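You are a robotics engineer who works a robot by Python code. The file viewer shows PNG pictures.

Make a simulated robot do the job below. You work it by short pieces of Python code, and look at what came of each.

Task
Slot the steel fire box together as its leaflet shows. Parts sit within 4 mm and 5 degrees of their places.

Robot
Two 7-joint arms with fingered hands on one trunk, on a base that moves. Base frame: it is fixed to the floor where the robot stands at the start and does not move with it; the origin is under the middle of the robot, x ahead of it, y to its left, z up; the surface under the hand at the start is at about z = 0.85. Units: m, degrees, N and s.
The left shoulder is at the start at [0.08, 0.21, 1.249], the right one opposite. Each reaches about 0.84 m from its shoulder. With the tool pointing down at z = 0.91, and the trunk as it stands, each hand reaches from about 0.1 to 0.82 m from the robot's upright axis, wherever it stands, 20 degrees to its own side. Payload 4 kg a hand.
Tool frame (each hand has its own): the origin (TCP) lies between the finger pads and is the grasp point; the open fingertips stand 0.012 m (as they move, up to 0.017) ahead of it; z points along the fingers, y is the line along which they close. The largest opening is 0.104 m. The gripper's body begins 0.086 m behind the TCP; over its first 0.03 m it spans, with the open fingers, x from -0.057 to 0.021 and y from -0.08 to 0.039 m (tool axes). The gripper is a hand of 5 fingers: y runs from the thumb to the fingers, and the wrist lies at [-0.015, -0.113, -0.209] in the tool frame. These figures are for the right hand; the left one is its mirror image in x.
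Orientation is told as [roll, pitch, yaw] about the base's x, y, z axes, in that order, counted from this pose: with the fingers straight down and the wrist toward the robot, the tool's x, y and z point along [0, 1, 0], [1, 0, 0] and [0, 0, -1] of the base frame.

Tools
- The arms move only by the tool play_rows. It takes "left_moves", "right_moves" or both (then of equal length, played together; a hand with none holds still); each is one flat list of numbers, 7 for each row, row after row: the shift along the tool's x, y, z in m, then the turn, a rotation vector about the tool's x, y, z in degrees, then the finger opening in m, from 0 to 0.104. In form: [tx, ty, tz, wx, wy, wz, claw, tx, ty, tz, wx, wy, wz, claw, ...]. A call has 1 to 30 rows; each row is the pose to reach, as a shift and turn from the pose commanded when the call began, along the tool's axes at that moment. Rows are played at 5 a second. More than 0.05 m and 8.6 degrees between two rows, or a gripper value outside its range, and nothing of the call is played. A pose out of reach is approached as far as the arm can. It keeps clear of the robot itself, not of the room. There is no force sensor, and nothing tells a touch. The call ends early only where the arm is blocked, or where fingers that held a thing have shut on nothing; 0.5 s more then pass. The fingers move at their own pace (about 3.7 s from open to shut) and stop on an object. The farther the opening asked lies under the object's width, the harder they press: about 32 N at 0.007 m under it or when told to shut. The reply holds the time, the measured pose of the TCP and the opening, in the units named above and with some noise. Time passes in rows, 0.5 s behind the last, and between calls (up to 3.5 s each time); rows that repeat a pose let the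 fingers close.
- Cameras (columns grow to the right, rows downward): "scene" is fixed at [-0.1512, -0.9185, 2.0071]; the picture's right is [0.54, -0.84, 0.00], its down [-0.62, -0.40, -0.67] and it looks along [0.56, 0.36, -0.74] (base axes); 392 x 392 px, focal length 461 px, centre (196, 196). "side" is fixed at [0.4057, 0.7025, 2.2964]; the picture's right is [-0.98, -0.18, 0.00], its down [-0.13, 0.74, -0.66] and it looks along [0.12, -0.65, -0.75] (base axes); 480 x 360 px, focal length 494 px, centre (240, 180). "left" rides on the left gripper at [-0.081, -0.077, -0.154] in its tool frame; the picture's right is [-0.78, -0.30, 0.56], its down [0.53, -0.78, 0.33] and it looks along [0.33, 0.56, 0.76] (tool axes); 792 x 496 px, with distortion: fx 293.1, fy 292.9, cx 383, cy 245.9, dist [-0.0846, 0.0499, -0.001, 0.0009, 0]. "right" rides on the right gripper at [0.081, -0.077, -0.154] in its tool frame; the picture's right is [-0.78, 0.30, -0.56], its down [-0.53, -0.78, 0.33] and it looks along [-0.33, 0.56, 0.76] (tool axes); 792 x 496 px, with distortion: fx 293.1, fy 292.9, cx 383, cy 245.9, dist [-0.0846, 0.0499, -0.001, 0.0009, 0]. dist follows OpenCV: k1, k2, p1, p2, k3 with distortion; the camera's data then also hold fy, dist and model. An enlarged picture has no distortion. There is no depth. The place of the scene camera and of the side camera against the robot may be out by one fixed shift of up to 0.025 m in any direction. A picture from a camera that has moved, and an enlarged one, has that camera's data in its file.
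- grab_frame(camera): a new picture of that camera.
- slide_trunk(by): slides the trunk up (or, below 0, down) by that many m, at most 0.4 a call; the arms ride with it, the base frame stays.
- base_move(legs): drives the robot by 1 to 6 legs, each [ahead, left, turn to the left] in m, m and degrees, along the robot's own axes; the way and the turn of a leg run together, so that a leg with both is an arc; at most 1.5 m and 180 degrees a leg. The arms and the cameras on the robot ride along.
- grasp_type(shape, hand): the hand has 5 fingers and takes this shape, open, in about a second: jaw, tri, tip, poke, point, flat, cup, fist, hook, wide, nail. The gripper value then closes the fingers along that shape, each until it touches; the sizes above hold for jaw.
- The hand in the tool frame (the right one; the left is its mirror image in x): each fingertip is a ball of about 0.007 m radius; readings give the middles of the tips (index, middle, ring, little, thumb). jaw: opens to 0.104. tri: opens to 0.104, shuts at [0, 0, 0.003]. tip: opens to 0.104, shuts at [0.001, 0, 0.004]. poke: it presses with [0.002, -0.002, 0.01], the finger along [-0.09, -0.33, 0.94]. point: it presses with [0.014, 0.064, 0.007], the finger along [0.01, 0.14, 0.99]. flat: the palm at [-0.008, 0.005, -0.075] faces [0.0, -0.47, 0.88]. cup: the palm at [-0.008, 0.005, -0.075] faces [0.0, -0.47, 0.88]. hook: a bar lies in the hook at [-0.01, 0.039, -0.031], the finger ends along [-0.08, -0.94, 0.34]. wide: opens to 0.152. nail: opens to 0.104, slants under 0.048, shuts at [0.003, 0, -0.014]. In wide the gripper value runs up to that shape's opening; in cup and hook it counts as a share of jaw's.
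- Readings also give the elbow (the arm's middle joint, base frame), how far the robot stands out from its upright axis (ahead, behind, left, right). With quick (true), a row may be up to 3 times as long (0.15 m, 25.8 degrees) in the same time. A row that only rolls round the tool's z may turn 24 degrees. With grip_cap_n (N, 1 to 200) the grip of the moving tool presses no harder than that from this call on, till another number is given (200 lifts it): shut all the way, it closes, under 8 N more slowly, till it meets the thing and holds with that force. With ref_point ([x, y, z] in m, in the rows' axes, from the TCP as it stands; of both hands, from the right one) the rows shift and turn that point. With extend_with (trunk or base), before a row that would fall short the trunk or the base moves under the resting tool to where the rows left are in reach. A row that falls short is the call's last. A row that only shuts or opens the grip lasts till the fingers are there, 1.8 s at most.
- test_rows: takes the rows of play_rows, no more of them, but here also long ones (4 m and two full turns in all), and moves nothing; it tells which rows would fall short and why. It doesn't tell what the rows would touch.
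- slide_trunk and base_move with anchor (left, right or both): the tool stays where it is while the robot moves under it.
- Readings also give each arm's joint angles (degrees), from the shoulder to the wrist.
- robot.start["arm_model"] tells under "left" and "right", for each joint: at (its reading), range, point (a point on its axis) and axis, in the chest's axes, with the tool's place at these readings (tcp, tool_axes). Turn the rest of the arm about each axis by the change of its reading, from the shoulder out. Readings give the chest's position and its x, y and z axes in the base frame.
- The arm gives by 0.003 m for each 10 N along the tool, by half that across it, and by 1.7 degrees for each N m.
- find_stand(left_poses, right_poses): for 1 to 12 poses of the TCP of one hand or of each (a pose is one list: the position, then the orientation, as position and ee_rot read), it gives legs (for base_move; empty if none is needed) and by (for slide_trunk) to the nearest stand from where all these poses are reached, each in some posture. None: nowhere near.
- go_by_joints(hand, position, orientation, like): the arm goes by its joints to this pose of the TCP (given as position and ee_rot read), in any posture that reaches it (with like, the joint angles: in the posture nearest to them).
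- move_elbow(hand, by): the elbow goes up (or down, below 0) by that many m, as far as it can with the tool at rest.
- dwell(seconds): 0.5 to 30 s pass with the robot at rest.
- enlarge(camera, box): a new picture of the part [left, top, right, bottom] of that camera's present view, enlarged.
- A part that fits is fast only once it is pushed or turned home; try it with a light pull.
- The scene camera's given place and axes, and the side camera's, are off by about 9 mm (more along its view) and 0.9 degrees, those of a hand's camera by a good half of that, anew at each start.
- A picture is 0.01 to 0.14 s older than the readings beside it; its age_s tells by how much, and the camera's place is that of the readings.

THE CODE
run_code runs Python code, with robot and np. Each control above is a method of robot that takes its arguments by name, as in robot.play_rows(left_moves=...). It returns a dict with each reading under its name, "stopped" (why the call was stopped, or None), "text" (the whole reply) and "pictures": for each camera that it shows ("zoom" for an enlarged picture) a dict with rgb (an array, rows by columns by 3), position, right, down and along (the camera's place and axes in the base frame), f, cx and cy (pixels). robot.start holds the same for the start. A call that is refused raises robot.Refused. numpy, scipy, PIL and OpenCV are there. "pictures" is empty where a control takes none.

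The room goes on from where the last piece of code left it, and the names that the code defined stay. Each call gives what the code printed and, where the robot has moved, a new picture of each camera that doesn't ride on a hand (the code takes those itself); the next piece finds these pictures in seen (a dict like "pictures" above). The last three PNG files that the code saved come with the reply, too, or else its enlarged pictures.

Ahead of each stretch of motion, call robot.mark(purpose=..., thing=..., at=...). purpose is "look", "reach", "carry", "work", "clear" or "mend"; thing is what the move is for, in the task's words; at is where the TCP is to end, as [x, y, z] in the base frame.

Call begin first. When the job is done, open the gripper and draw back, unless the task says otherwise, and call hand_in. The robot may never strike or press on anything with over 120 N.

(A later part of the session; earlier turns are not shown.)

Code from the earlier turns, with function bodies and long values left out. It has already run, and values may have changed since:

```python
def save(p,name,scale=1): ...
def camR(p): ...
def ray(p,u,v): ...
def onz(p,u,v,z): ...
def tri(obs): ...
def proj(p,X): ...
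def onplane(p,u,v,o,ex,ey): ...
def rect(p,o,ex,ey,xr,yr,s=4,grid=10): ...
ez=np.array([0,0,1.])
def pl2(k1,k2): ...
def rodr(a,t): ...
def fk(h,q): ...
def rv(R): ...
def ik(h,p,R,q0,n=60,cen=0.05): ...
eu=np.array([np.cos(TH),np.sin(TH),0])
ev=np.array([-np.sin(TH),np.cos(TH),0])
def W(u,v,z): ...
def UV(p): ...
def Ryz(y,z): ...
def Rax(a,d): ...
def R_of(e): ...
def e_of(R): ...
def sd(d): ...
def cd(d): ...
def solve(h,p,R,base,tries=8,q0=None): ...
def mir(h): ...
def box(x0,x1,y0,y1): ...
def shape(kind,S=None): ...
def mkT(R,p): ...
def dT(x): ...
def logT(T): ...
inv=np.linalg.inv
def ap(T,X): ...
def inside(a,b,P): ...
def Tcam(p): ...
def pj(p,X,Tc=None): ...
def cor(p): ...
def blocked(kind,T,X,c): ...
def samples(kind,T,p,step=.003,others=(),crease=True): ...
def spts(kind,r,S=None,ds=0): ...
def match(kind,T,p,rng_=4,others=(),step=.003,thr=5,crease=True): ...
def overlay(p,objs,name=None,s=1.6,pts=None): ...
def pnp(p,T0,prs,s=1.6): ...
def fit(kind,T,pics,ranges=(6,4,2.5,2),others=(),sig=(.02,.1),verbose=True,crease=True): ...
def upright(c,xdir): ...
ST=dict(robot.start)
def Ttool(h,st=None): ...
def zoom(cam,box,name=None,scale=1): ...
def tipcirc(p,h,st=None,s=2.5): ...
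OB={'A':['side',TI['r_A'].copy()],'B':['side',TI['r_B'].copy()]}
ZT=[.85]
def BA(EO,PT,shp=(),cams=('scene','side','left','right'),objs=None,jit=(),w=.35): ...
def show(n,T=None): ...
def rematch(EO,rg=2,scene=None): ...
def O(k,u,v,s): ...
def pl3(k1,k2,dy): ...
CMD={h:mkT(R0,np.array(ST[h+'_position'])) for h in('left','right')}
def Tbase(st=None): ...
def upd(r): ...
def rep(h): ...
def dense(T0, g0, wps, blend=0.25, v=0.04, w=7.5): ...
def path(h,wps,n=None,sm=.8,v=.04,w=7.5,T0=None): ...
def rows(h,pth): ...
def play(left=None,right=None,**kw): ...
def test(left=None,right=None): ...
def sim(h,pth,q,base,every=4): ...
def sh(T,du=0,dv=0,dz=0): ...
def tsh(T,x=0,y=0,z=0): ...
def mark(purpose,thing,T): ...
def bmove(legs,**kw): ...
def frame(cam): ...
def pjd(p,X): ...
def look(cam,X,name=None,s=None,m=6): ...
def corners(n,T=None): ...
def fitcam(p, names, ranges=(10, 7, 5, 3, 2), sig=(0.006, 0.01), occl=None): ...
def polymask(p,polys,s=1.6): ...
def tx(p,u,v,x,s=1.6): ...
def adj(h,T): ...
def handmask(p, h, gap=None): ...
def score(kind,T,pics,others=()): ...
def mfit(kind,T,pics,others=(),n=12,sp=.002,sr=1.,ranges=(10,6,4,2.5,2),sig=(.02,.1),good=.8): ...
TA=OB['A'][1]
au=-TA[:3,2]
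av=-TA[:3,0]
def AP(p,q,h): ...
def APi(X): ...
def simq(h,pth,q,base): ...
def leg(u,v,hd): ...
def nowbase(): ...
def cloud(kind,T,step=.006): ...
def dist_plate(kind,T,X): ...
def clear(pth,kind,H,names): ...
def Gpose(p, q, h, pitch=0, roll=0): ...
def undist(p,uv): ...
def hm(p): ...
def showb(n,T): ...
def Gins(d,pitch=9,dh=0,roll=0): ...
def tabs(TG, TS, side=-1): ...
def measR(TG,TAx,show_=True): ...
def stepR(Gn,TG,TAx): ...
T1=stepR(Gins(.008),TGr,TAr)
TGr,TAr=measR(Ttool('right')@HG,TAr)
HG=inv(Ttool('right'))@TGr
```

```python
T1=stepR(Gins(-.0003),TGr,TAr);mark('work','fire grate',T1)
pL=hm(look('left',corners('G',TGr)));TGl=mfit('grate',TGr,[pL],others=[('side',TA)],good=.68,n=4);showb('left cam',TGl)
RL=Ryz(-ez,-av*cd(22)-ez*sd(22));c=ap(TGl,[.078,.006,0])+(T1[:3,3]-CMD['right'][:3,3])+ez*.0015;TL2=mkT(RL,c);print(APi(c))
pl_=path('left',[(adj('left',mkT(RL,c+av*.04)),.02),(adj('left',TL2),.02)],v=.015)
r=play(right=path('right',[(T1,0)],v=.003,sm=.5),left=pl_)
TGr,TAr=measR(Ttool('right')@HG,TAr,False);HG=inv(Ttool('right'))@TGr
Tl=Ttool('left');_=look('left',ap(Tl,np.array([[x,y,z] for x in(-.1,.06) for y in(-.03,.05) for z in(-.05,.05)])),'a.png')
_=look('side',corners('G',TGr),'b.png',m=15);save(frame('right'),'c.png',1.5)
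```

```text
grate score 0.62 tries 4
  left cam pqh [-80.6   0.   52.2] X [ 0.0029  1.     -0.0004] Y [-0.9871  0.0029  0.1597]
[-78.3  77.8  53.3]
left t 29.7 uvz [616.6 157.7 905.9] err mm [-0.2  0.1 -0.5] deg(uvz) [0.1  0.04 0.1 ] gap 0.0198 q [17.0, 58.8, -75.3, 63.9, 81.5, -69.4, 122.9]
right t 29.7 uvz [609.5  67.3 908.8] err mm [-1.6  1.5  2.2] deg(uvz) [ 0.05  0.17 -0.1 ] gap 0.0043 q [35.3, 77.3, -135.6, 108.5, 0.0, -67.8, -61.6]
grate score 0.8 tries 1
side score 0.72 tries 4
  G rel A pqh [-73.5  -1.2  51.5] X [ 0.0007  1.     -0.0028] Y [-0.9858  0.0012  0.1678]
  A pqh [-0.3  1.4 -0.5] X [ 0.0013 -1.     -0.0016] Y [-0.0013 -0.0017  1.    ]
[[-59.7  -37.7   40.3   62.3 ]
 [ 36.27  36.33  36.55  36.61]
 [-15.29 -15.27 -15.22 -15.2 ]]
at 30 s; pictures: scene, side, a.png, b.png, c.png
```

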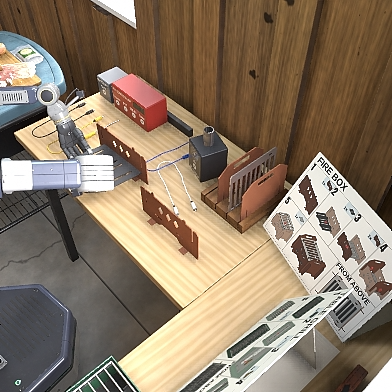

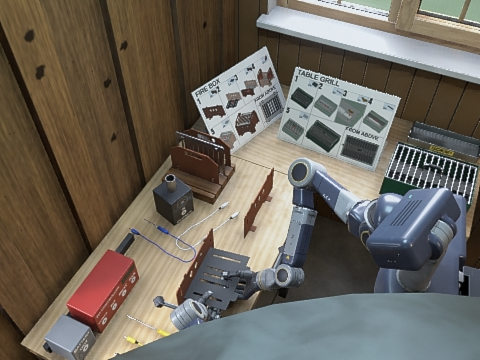

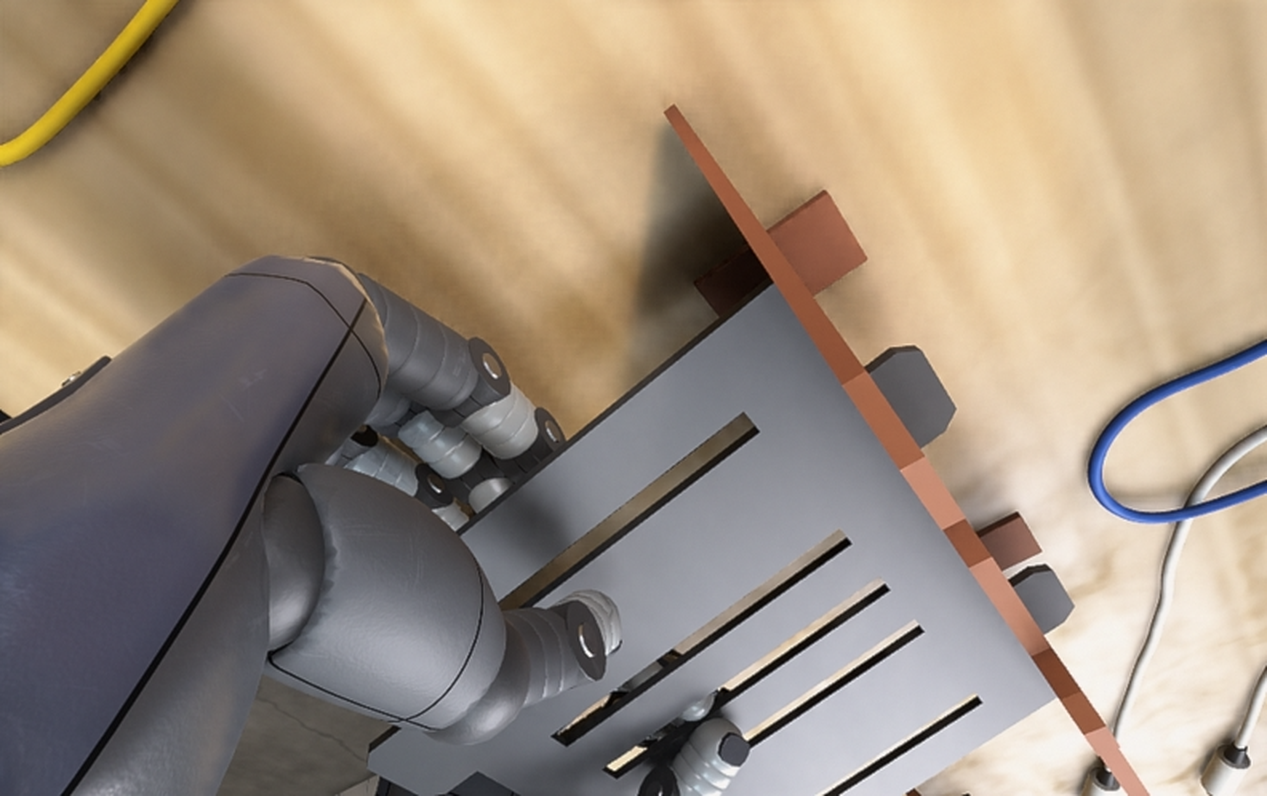

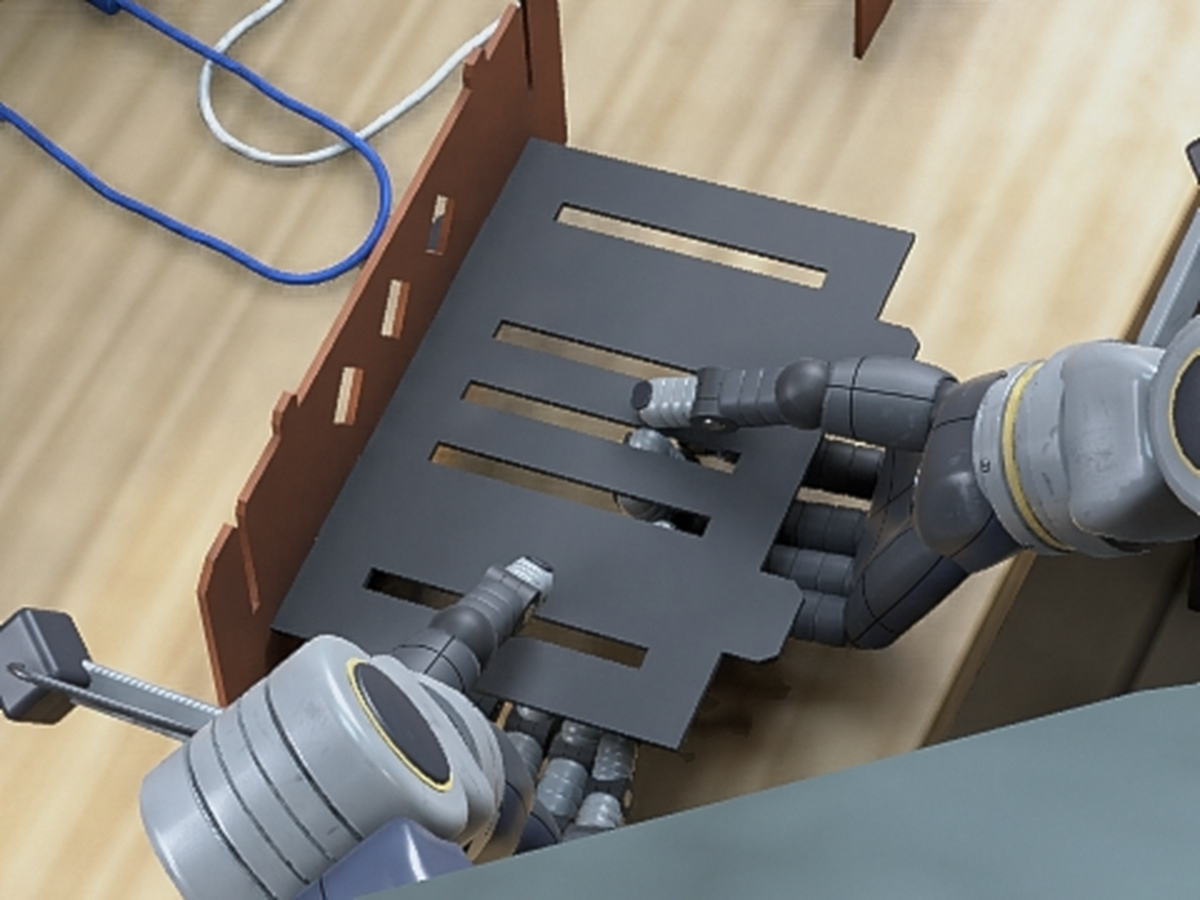

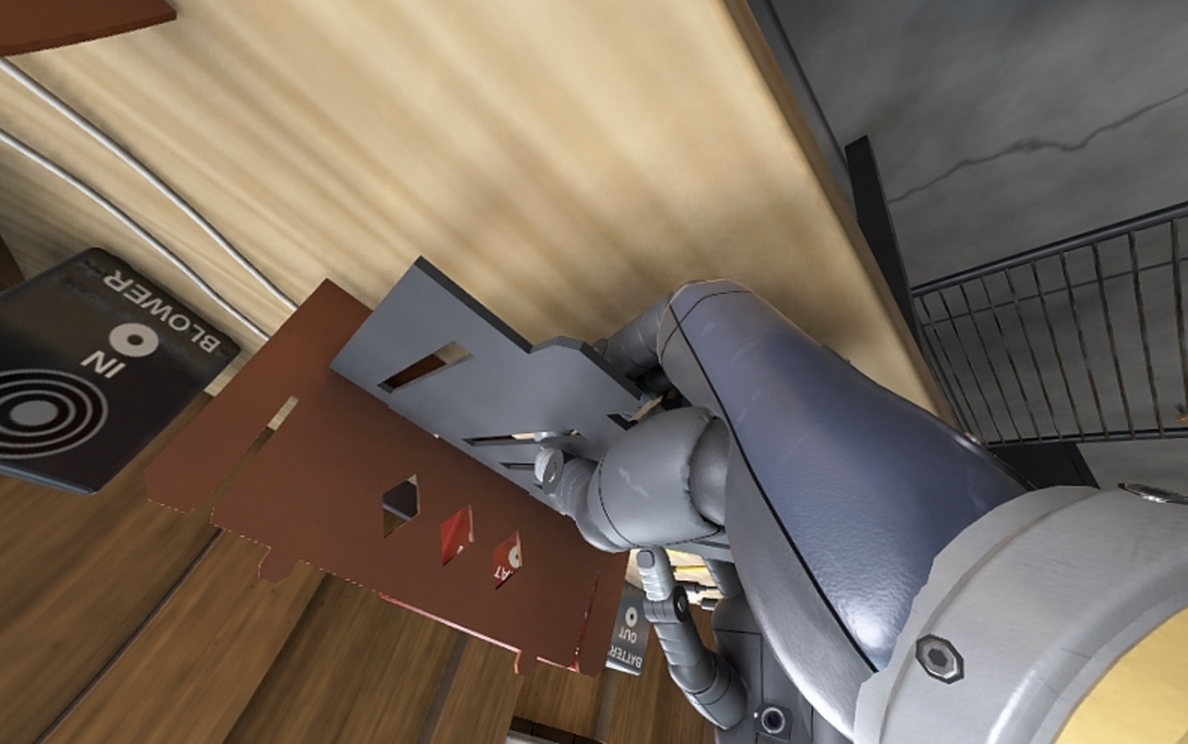

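```python
mark('reach','fire grate',TL2)
r=play(left=[(CMD['left'],0.)],grip_cap_n=18);print(ST['left_fingertips'])
TGr,TAr=measR(TGr,TAr,False)
mark('clear','fire grate',sh(CMD['right'],-.1))
r=play(right=[(CMD['right'],.014)]);print(ST['right_fingertips'],ST['left_fingertips'],ST['left_finger_gap'])
TGr,TAr=measR(TGr,TAr,False)
Tl=Ttool('left');_=look('left',ap(Tl,np.array([[x,y,z] for x in(-.1,.06) for y in(-.03,.05) for z in(-.05,.05)])),'a.png')
p=look('side',corners('G',TGr),m=15);_=overlay(p,[('grate',TGr),('side',TAr)],'b.png',2.5);save(frame('right'),'c.png',1.5)
```

```text
left t 31.2 uvz [616.1 157.7 906.2] err mm [-0.7  0.1 -0.2] deg(uvz) [-0.4   0.09 -0.19] gap 0.0006 q [17.1, 58.6, -75.2, 63.9, 81.6, -69.3, 122.6]
[[-0.0075, 0.0061, 0.0038], [0.0117, 0.0041, 0.0033], [0.0283, 0.002, 0.0008], [0.0426, 0.0031, -0.0118], [-0.0025, -0.0054, 0.0014]]
grate score 0.84 tries 1
side score 0.75 tries 1
  G rel A pqh [-73.5  -1.6  51.8] X [0.0009 0.9999 0.0102] Y [-0.9865 -0.0008  0.1638]
  A pqh [-0.   1.4 -0.5] X [-0.0008 -1.     -0.0017] Y [-0.0013 -0.0018  1.    ]
[[-59.52 -37.52  40.48  62.48]
 [ 37.7   37.47  36.67  36.45]
 [-15.34 -15.32 -15.25 -15.24]]
right t 32.5 uvz [609.4  67.2 908.6] err mm [-1.7  1.5  2. ] deg(uvz) [ 0.13 -0.02 -0.  ] gap 0.0142 q [35.4, 77.2, -135.8, 108.4, -0.6, -67.8, -61.3]
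[[0.0052, 0.0129, 0.0045], [-0.0109, 0.0132, 0.0032], [-0.0271, 0.0154, 0.0004], [-0.0422, 0.0161, -0.0115], [-0.0006, -0.0141, 0.0026]] [[-0.0064, 0.0048, 0.0049], [0.0117, 0.0041, 0.0033], [0.0283, 0.002, 0.0008], [0.0426, 0.0031, -0.0118], [-0.0014, -0.006, 0.0019]] 0.0001
grate score 0.81 tries 1
side score 0.69 tries 6
  G rel A pqh [-73.9  -1.5  50.9] X [-0.0008  0.9999  0.011 ] Y [-0.9886 -0.0025  0.1504]
  A pqh [0.7 0.3 0.5] X [-0.0036 -1.      0.0003] Y [-0.0017  0.0003  1.    ]
[[-59.75 -37.75  40.25  62.24]
 [ 38.    37.75  36.89  36.64]
 [-15.03 -15.05 -15.12 -15.14]]
at 33 s; pictures: scene, side, a.png, b.png, c.png
```

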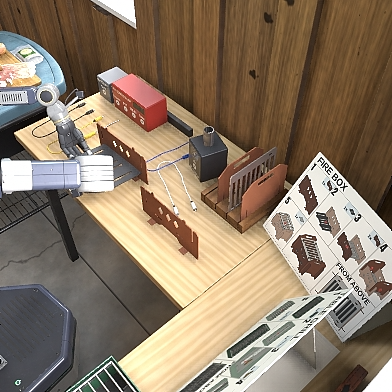

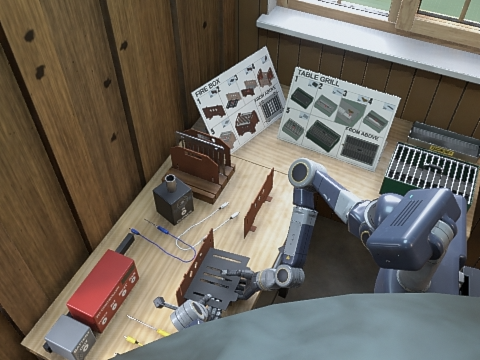

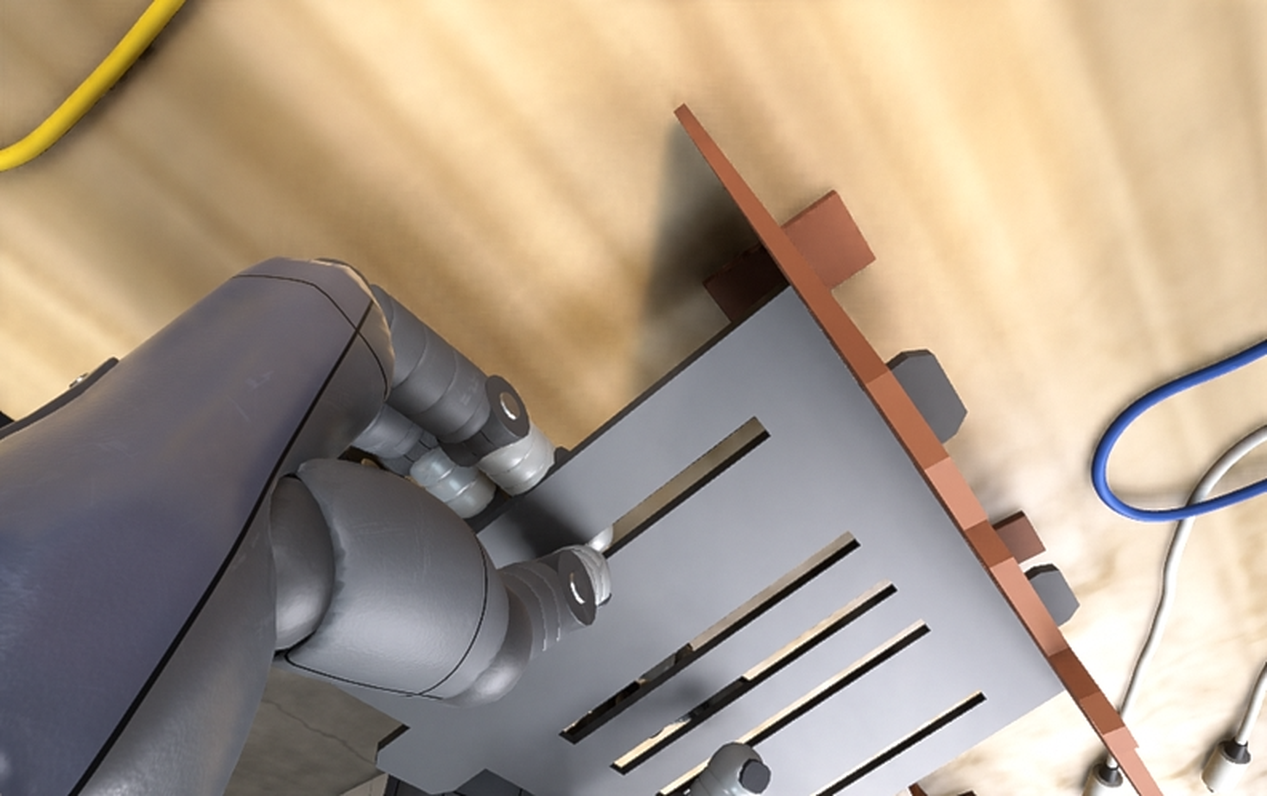

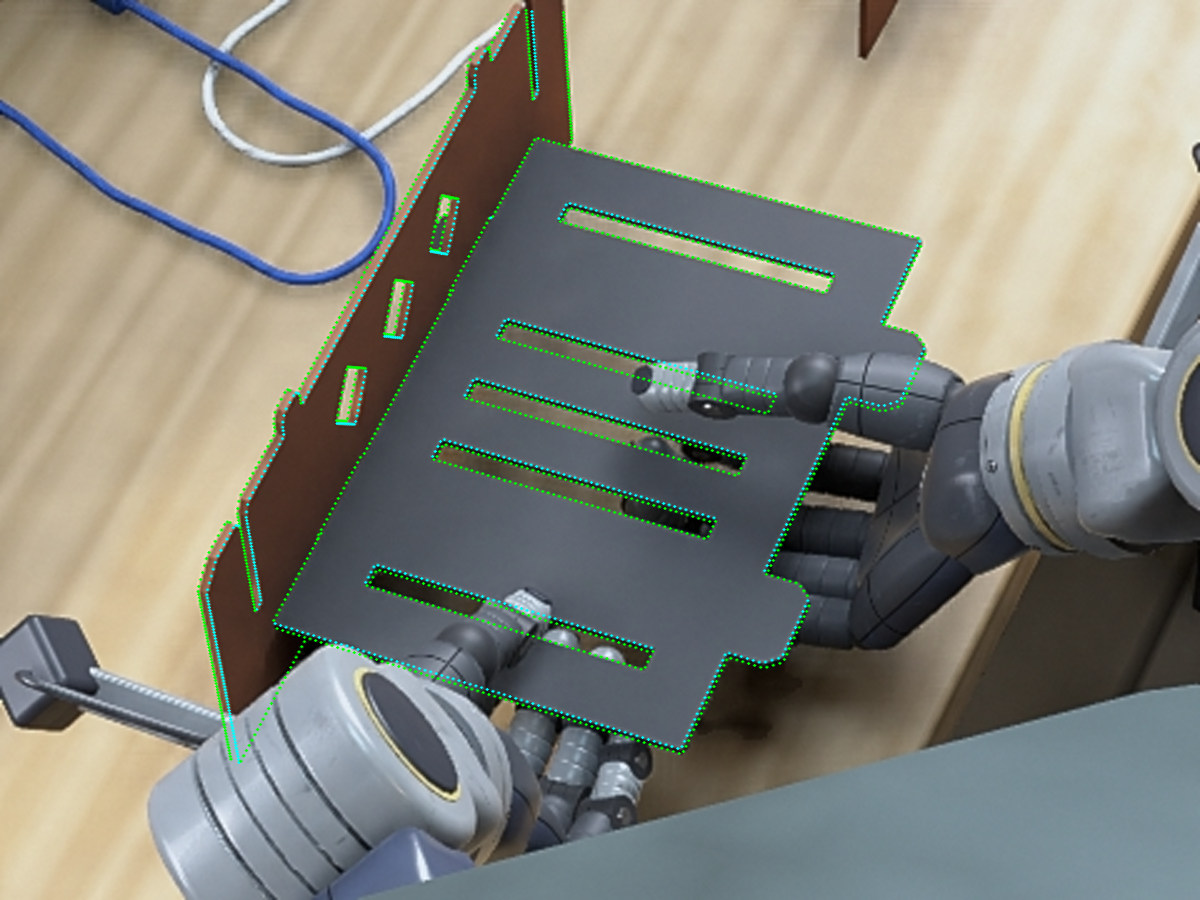

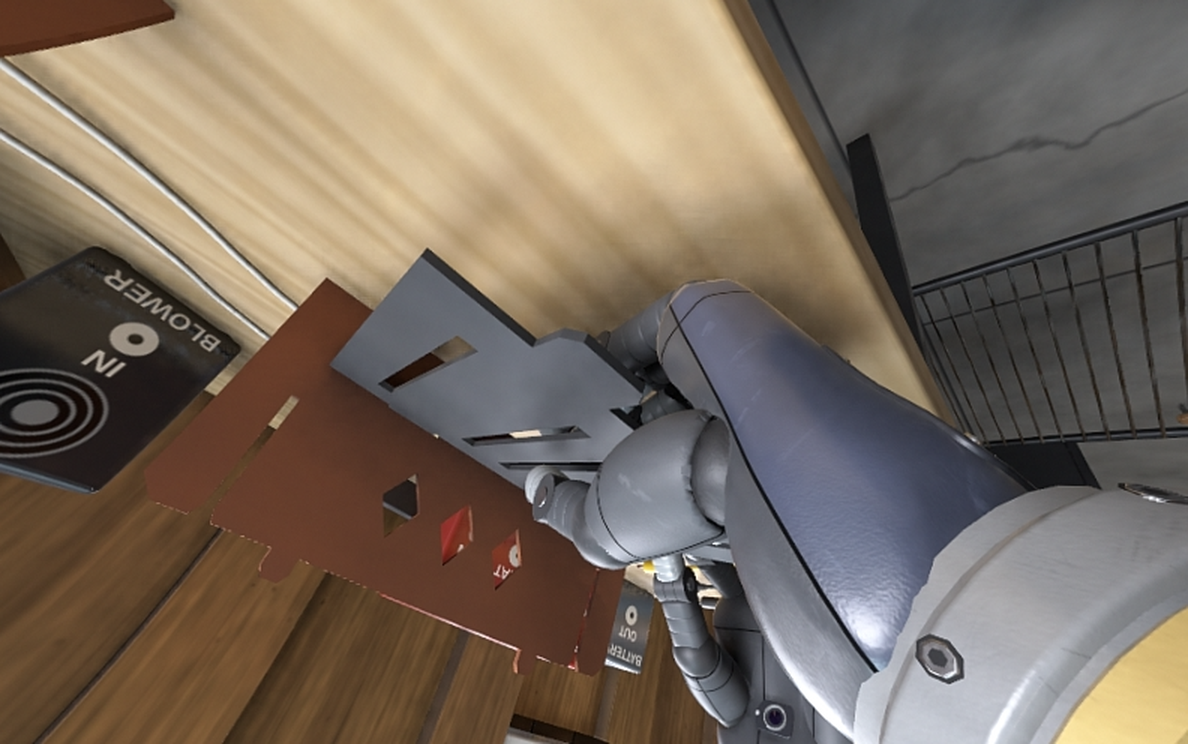

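```python
OB['G'][1]=TGr;TB=OB['B'][1]
def Hpinch(X,Y,a=6,b=6,h='right'):
    # plate in the tool frame, pinched at plate point (X,Y); a: top edge toward the fingers, b: little finger's side toward the thumb
    R=Rax([1,0,0],a)@Rax([0,0,1],b if h=='right' else -b)@np.array([[-1,0,0],[0,0,-1],[0,-1,0.]]).T;return mkT(R,np.array([0,.001,0])-R@[X,Y,0])
HB=Hpinch(-.008,.066);print(HB);TgB=TB@inv(HB);print(UV(TgB[:3,3]),e_of(TgB[:3,:3]))
T0=CMD['right'];Tw=T0.copy();Tw[:3,3]+=TGr[:3,1]*.105
Rv=Ryz(ev*cd(25)+eu*sd(25)*.7-ez*sd(25)*.7,eu*.62-ez*.68-ev*.38)
Tv=mkT(Rv,W(.53,-.10,1.04))
TpB=adj('right',sh(TgB,dz=.085))
pth=path('right',[(Tw,.014,.55),(Tv,.024),(sh(TpB,-.01,0,.035),.024),(TpB,.024)],w=8.2);print(len(pth))
q=sim('right',pth,ST['right_joint angles'],nowbase(),3)
def handpts(h,gap=.02):
    o=gap/2;P=np.array([[.006,.007+o,.004,.007],[-.011,.007+o,.004,.007],[-.027,.008+o,0,.007],[-.042,.01+o,-.012,.007],[0,-.008-o,.003,.008],[0,-.02-o*.8,-.018,.01],[0,-.033-o*.3,-.056,.012],[0,-.033,-.095,.018],
      [.008,.016+o*.8,-.014,.009],[.01,.023+o*.5,-.038,.01],[-.011,.04+o*.5,-.033,.01],[-.029,.038+o*.5,-.036,.01],[-.046,.035+o*.5,-.045,.01],[.01,.025,-.078,.015],[-.015,.027,-.078,.015],[-.044,.022,-.082,.015],
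      [-.015,-.06,-.14,.045],[-.015,-.113,-.209,.06],[.081,-.08,-.16,.024]]);P[:,0]*=1 if h=='right' else -1;return P
def hclear(h,pth,names,skip=0):
    out={}
    for n in names:
        d=[(lambda P:(dist_plate(*OB[n],ap(T,P[:,:3]))-P[:,3]))(handpts(h,g)) for T,g in pth[skip:]];d=np.array(d);i,j=np.unravel_index(d.argmin(),d.shape);out[n]=(round(1000*d.min(),1),int(i)+skip,int(j))
    out['table']=round(1000*(min((ap(T,handpts(h,g)[:,:3])[:,2]-handpts(h,g)[:,3]).min() for T,g in pth)-ZT[0]),1);print('hand clear',h,out)
hclear('right',pth,['A','B','G'])
r=test(right=pth)
```

```text
[[-0.9945  0.      0.1045 -0.008 ]
 [-0.104   0.1045 -0.9891 -0.0067]
 [-0.0109 -0.9945 -0.104   0.0656]
 [ 0.      0.      0.      1.    ]]
[ 0.6257 -0.2431  0.9188] [ 0.0018 -6.0029 -8.7874]
31
0 [  39.   74. -133.  108.   -2.  -67.  -67.] e 0.0 mg 14 elb [ 0.44 -0.21  1.18] wr [0.4  0.05 1.03]
3 [  49.   64. -134.  116.  -11.  -74.  -76.] e 0.0 mg 13 elb [ 0.39 -0.24  1.13] wr [0.35 0.05 1.03]
6 [  58.   58. -139.  125.  -17.  -80.  -75.] e 0.0 mg 8 elb [ 0.36 -0.25  1.11] wr [0.31 0.04 1.05]
9 [  70.   61. -132.  132.   -7.  -74.  -65.] e 0.0 mg 15 elb [ 0.31 -0.29  1.12] wr [0.32 0.01 1.1 ]
12 [  81.   67. -119.  137.   12.  -66.  -56.] e 0.0 mg 10 elb [ 0.26 -0.32  1.14] wr [ 0.34 -0.03  1.15]
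15 [  91.   75. -104.  137.   39.  -57.  -49.] e 0.0 mg 10 elb [ 0.21 -0.34  1.18] wr [ 0.36 -0.08  1.19]
18 [ 99.  77. -92. 130.  62. -54. -44.] e 0.0 mg 8 elb [ 0.17 -0.34  1.18] wr [ 0.39 -0.13  1.22]
21 [ 99.  71. -85. 121.  65. -59. -33.] e 0.0 mg 8 elb [ 0.17 -0.33  1.15] wr [ 0.42 -0.18  1.23]
24 [ 95.  66. -77. 110.  66. -65. -20.] e 0.0 mg 12 elb [ 0.19 -0.32  1.12] wr [ 0.45 -0.22  1.23]
27 [ 90.  61. -68.  98.  64. -70.  -7.] e 0.0 mg 17 elb [ 0.21 -0.31  1.1 ] wr [ 0.48 -0.26  1.23]
30 [ 87.  55. -65.  93.  59. -70.  -7.] e 0.0 mg 20 elb [ 0.22 -0.29  1.07] wr [ 0.5  -0.27  1.2 ]
hand clear right {'A': (np.float64(78.5), 0, 0), 'B': (np.float64(19.9), 30, 4), 'G': (np.float64(4.4), 1, 0), 'table': np.float64(1.2)}
test 31 rows: right hand would fall short: row 28, 29, 30 (row 28: the arm would meet the robot's body; short by 0.008 m and 164.0 degrees; another posture of the arm reaches the last pose; with extend_with the robot looks for a place from which the rows are in reach)
right fingertips at the last pose, as now bent (base frame): [[0.555, -0.394, 1.001], [0.552, -0.411, 1.002], [0.551, -0.427, 1.005], [0.549, -0.442, 1.017], [0.527, -0.396, 1.0]]
at 33 s; pictures: scene, side
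```

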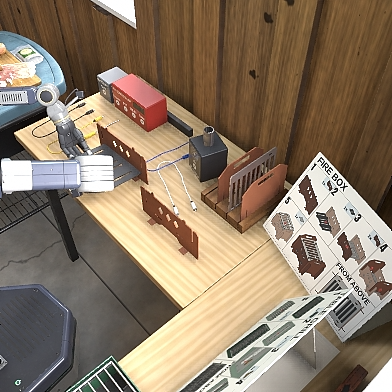

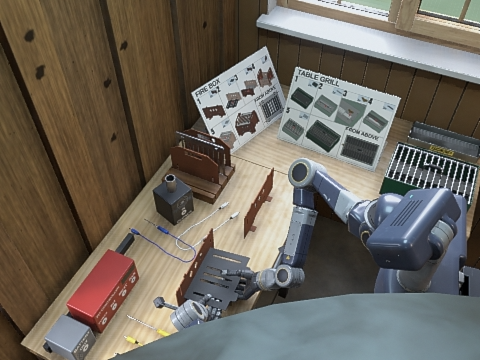

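```python
def rows(h,pth):
    out=[];prev=np.zeros(3)
    for T,g in pth:
        e=logT(inv(CMD[h])@T);w=e[3:];a=np.linalg.norm(w)
        if a>1e-6:
            w2=w*(1-2*np.pi/a)
            if np.linalg.norm(w2-prev)<np.linalg.norm(w-prev): w=w2
        prev=w;out+=[float(x) for x in np.r_[e[:3],np.degrees(w),g]]
    return out
pth=path('right',[(Tw,.014,.55),(Tv,.024),(sh(TpB,-.01,0,.03),.024),(TpB,.024)],w=8.2,n=30)
def steps(h,pth):
    Ts=[CMD[h]]+[T for T,g in pth];print('max step',max(np.linalg.norm(b[:3,3]-a[:3,3]) for a,b in zip(Ts,Ts[1:])).round(4),max(np.degrees(np.linalg.norm(rv(b[:3,:3]@a[:3,:3].T))) for a,b in zip(Ts,Ts[1:])).round(2),len(pth))
steps('right',pth)
Tl2=mkT(Rax(av,-4.5)@CMD['left'][:3,:3],CMD['left'][:3,3]-ez*.0102-au*.0008)
pl_=[(CMD['left'],0.)]*10+path('left',[(Tl2,0.)],n=8)
r=test(right=pth,left=pl_)
```

```text
max step 0.0229 8.54 30
test 30 rows: every row is in reach
left fingertips at the last pose, as now bent (base frame): [[0.642, -0.013, 0.891], [0.625, -0.009, 0.89], [0.609, -0.004, 0.892], [0.596, 0.012, 0.894], [0.636, -0.014, 0.901]]
right fingertips at the last pose, as now bent (base frame): [[0.555, -0.394, 1.001], [0.552, -0.411, 1.002], [0.551, -0.427, 1.005], [0.549, -0.442, 1.017], [0.527, -0.396, 1.0]]
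at 33 s; pictures: scene, side
```

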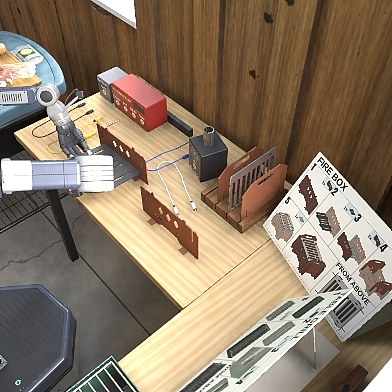

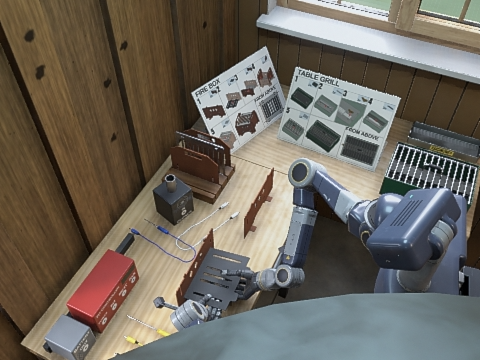

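```python
mark('reach','second side plate',TgB)
r=play(right=pth,left=pl_);print(ST['left_fingertips'],UV(ST['right_elbow']))
def fixedpics(X,m=6): return [hm(look('scene',X,m=m)),hm(look('side',X,m=m))]
Tn=Gins(0,1.2,roll=.63)
ps=fixedpics(np.vstack([corners('G',Tn),corners('A')]))
pL=hm(look('left',corners('G',Tn)))
TGf=mfit('grate',Tn,ps,others=[tuple(OB['A'])],ranges=(6,4,2.5,2),n=4,sp=.001,sr=.4,good=.7);showb('G fixed',TGf)
TAf=mfit('side',TA,ps,others=[('grate',TGf)],ranges=(4,2.5,2),n=3,sp=.001,sr=.3,good=.65);showb('A fixed',TAf)
TGl=mfit('grate',TGf,[pL],others=[tuple(OB['A'])],n=4,sp=.001,sr=.4,good=.65);showb('G left',TGl)
OB['G'][1]=TGf
pB=hm(look('right',corners('B')));TBr=mfit('side',TB,[pB],n=6,sp=.001,sr=.4,good=.72);show('B',TBr);show('B')
overlay(ps[0],[('grate',TGf),('side',TAf)],'a.png',2.5);overlay(pL,[('grate',TGl),('side',TAf)],'b.png');_=overlay(pB,[('side',TBr)],'c.png')
```

```text
left t 38.9 uvz [616.3 158.  896. ] err mm [ 0.3  0.5 -0.2] deg(uvz) [-0.22 -0.44  0.23] gap 0.0001 q [19.3, 56.1, -76.9, 67.1, 77.1, -64.5, 122.4]
right t 38.9 uvz [ 626.8 -243.3 1003.4] err mm [-0.5  1.3  1.6] deg(uvz) [-0.08  0.06  0.36] gap 0.0219 q [92.9, 84.8, -95.1, 94.5, 80.7, -42.3, 5.2]
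[[-0.0085, 0.0044, 0.0042], [0.0117, 0.0041, 0.0033], [0.0282, 0.0005, 0.0002], [0.0426, 0.0031, -0.0118], [0.0004, -0.0072, 0.0026]] [ 0.2029 -0.3487  1.2205]
grate score 0.79 tries 1
  G fixed pqh [-73.3  -1.7  42.6] X [0.0042 0.9999 0.0143] Y [-0.9991  0.0036  0.0414]
side score 0.8 tries 1
  A fixed pqh [ 0.9 -0.5  0.1] X [-0.0048 -1.      0.0006] Y [-0.0006  0.0005  1.    ]
grate score 0.72 tries 1
  G left pqh [-73.2  -2.1  43.3] X [0.0031 0.9999 0.0159] Y [-0.9992  0.0025  0.0408]
side score 0.93 tries 1
  B uvz [ 626.2 -250.8  852.9] X [ 0.0073 -1.     -0.0027] Y [-0.0006 -0.0027  1.    ]
  B uvz [ 626.7 -251.   852.9] X [ 0.0072 -1.     -0.    ] Y [-0. -0.  1.]
at 39 s; pictures: scene, side, a.png, b.png, c.png
```

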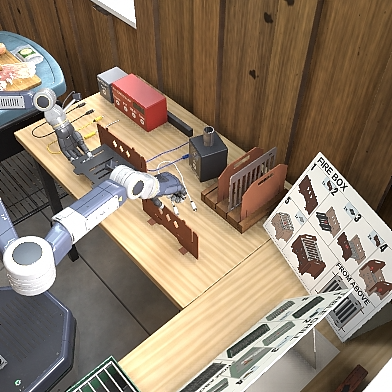

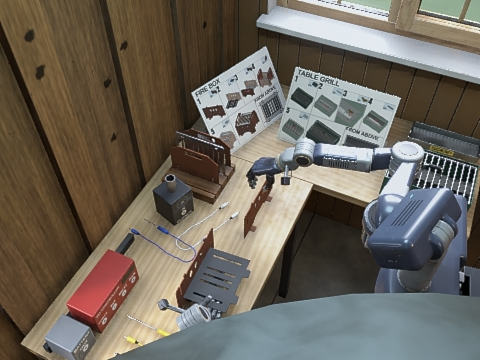

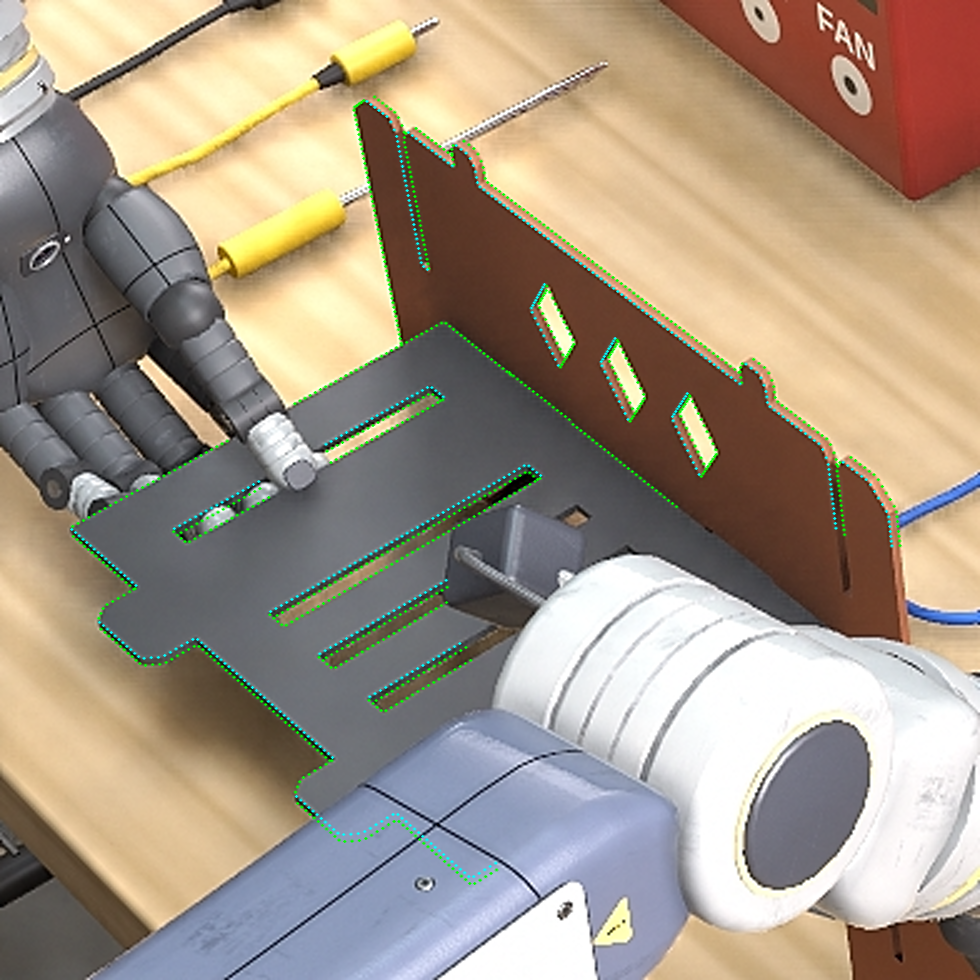

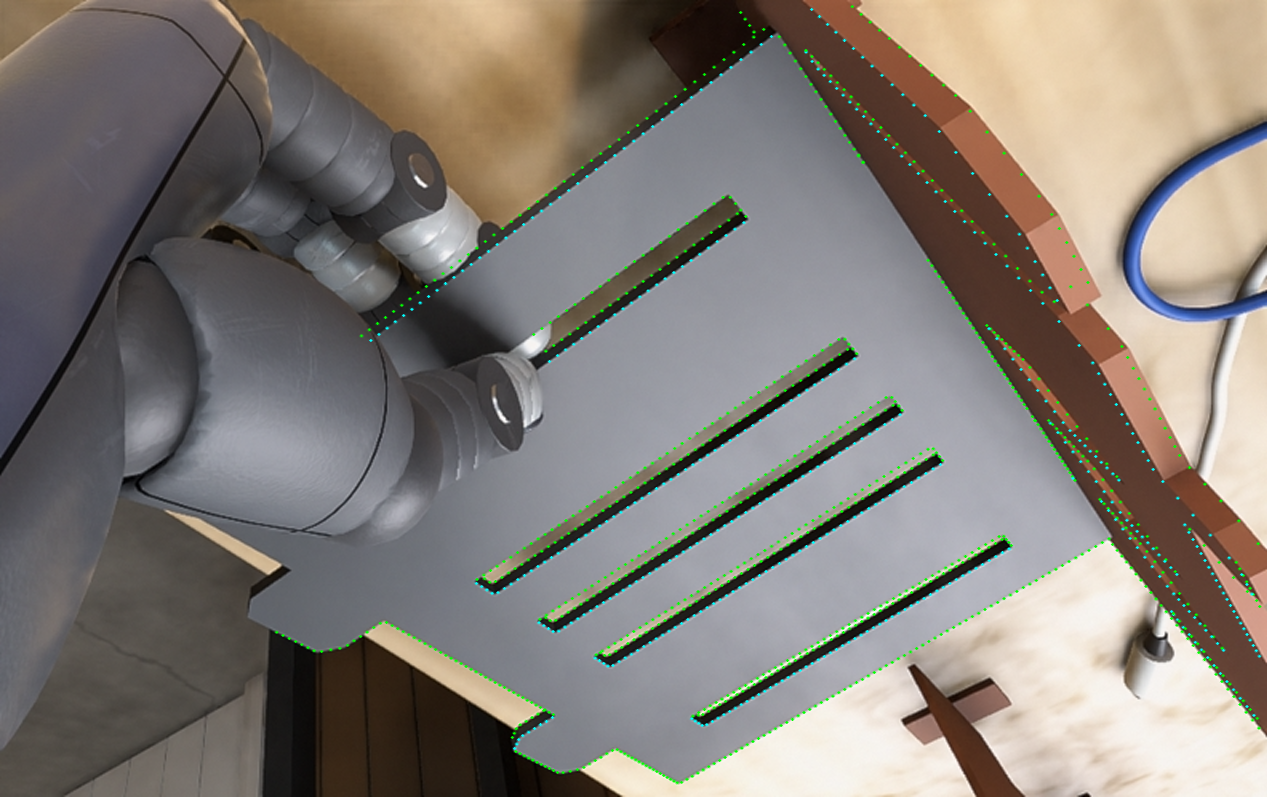

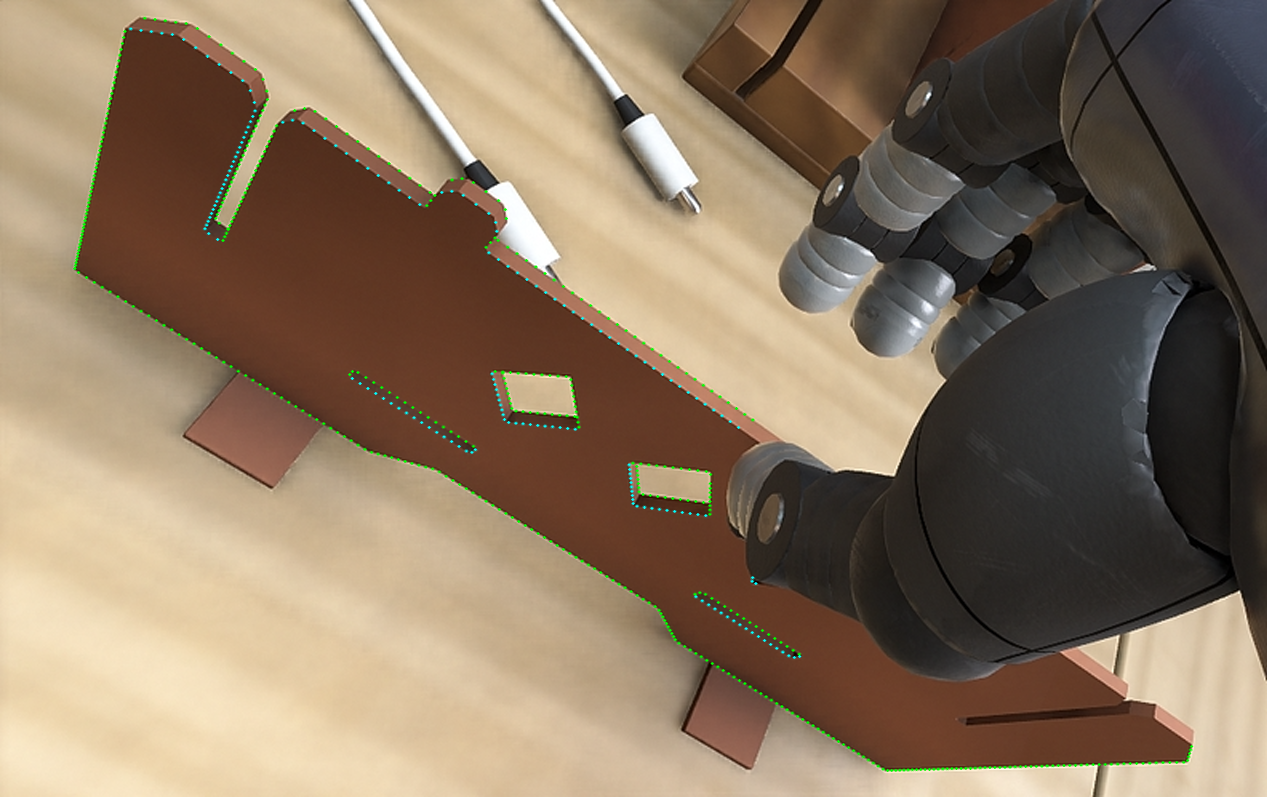

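```python
TgB=TBr@inv(HB);Tc_=adj('right',TgB);mark('reach','second side plate',TgB)
r=play(right=path('right',[(sh(Tc_,dz=.02),.022),(Tc_,.014)],v=.025)+[(Tc_,0.)]);print(ST['right_fingertips'])
pB=hm(look('right',corners('B')));TBr=mfit('side',TBr,[pB],n=10,sp=.002,sr=1.5,good=.8,ranges=(16,10,6,4,2.5,2));show('B',TBr);HB=inv(Ttool('right'))@TBr;print(HB)
_=overlay(pB,[('side',TBr)],'a.png')
```

```text
right t 42.0 uvz [ 623.  -242.   918.5] err mm [-2.7  2.4  1.3] deg(uvz) [0.17 0.04 0.49] gap 0.0025 q [92.8, 75.6, -103.8, 90.1, 72.3, -33.5, 4.4]
[[0.0031, 0.0095, 0.003], [-0.0108, 0.0078, 0.0049], [-0.0275, 0.005, -0.0001], [-0.0431, 0.0058, -0.0119], [0.0, -0.0024, 0.001]]
side score 0.88 tries 1
  B uvz [ 625.1 -251.5  852.9] X [-0.0173 -0.9999 -0.0009] Y [-0.0013 -0.0008  1.    ]
[[-0.9913  0.0063  0.1311 -0.0101]
 [-0.1297  0.1049 -0.986  -0.0059]
 [-0.0199 -0.9945 -0.1032  0.0653]
 [ 0.      0.      0.      1.    ]]
at 42 s; pictures: scene, side, a.png
```

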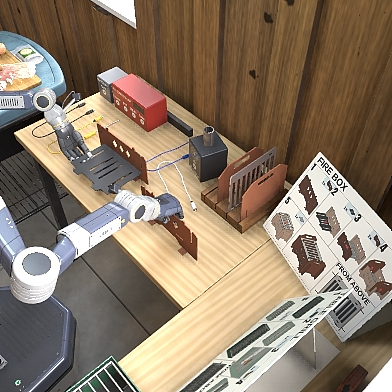

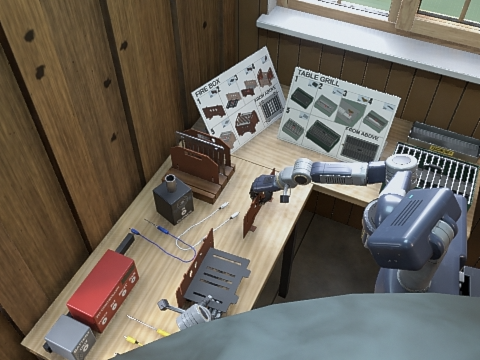

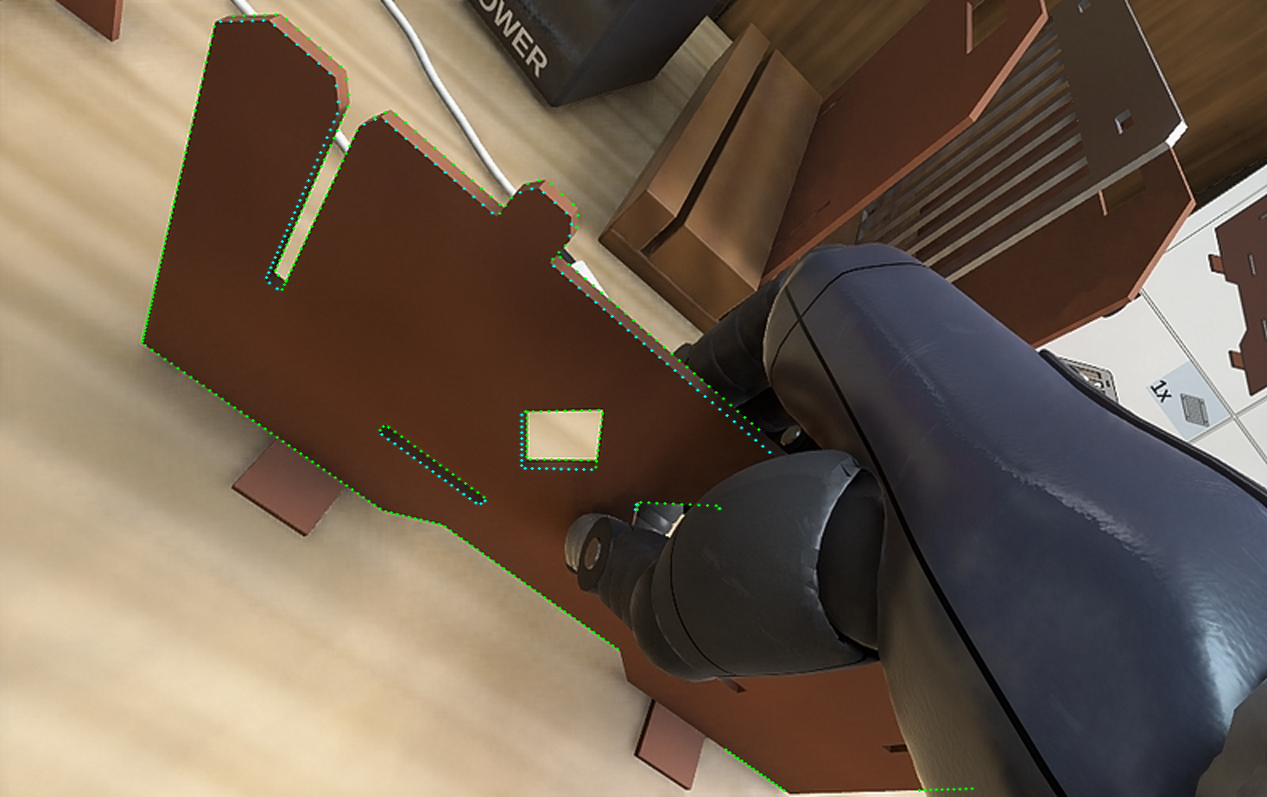

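```python
def Bpose(p,q,h,roll=0): return mkT(Rax(au,roll)@TA[:3,:3],AP(p,q,h))
off=inv(Ttool('right'))@CMD['right']
def viaR(Tp,H): return adj('right',Tp@inv(H))
pth=path('right',[(sh(CMD['right'],-.005,0,.022),0.,.5),(viaR(Bpose(-.2,-.275,.03),HB),0.),(viaR(Bpose(-.2,-.05,.025,.8),HB),0.),(viaR(Bpose(-.192,-.002,.018,.85),HB),0.,.7)],v=.032)
clear(pth,'side',HB,['A','G']);hclear('right',pth,['A','G']);r=test(right=pth)
if 'every row' in r['text']:
    mark('carry','second side plate',Bpose(-.15,0,0)@inv(HB))
    r=play(right=pth);print(ST['right_fingertips'],UV(ST['right_elbow']))
    T=Ttool('right')@HB;pB=hm(look('right',np.vstack([corners('B',T),corners('G')])));TBr=mfit('side',T,[pB],n=10,sp=.002,sr=1.5,good=.8,ranges=(16,10,6,4,2.5,2));showb('B right',TBr);HB=inv(Ttool('right'))@TBr;print(HB)
    TGr=mfit('grate',TGf,[pB],others=[('side',TBr)],n=4,sp=.001,sr=.4,good=.7);showb('G right',TGr)
    _=overlay(pB,[('side',TBr),('grate',TGr)],'a.png')
    pL=hm(look('left',np.vstack([corners('B',T),corners('G')])));_=overlay(pL,[('side',TBr),('grate',TGr)],'b.png')
    ps=fixedpics(np.vstack([corners('B',T),corners('G')]));_=overlay(ps[1],[('side',TBr),('grate',TGr)],'c.png',2.5)
```

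```text
clear mm {'A': 108, 'G': 27} table 0
hand clear right {'A': (np.float64(142.8), 17, 10), 'G': (np.float64(35.4), 15, 2), 'table': np.float64(53.7)}
test 18 rows: every row is in reach
right fingertips at the last pose, as now bent (base frame): [[0.52, -0.052, 0.935], [0.517, -0.066, 0.933], [0.513, -0.083, 0.937], [0.511, -0.098, 0.949], [0.507, -0.054, 0.935]]
right t 46.0 uvz [507.1  81.4 936.3] err mm [-1.   2.3  1. ] deg(uvz) [ 0.08 -0.04  0.02] gap 0.0008 q [63.0, 48.0, -107.9, 127.1, 8.3, -81.7, 63.1]
[[0.0049, 0.0098, 0.0022], [-0.0136, 0.0044, 0.0028], [-0.0281, 0.0021, -0.0001], [-0.0431, 0.0058, -0.0119], [0.0024, -0.003, 0.0009]] [ 0.309  -0.2447  1.0554]
side score 0.85 tries 1
  B right pqh [-195.3    8.8   17.6] X [-0.1922 -0.9739 -0.1206] Y [ 0.0613 -0.1345  0.989 ]
[[-0.945  -0.1221  0.3034  0.0015]
 [-0.3199  0.151  -0.9354 -0.0095]
 [ 0.0684 -0.981  -0.1817  0.0653]
 [ 0.      0.      0.      1.    ]]
grate score 0.58 tries 4
  G right pqh [-72.3  -1.6  42.3] X [0.0141 0.9999 0.006 ] Y [-0.9991  0.0138  0.0404]
at 46 s; pictures: scene, side, a.png, b.png, c.png
```

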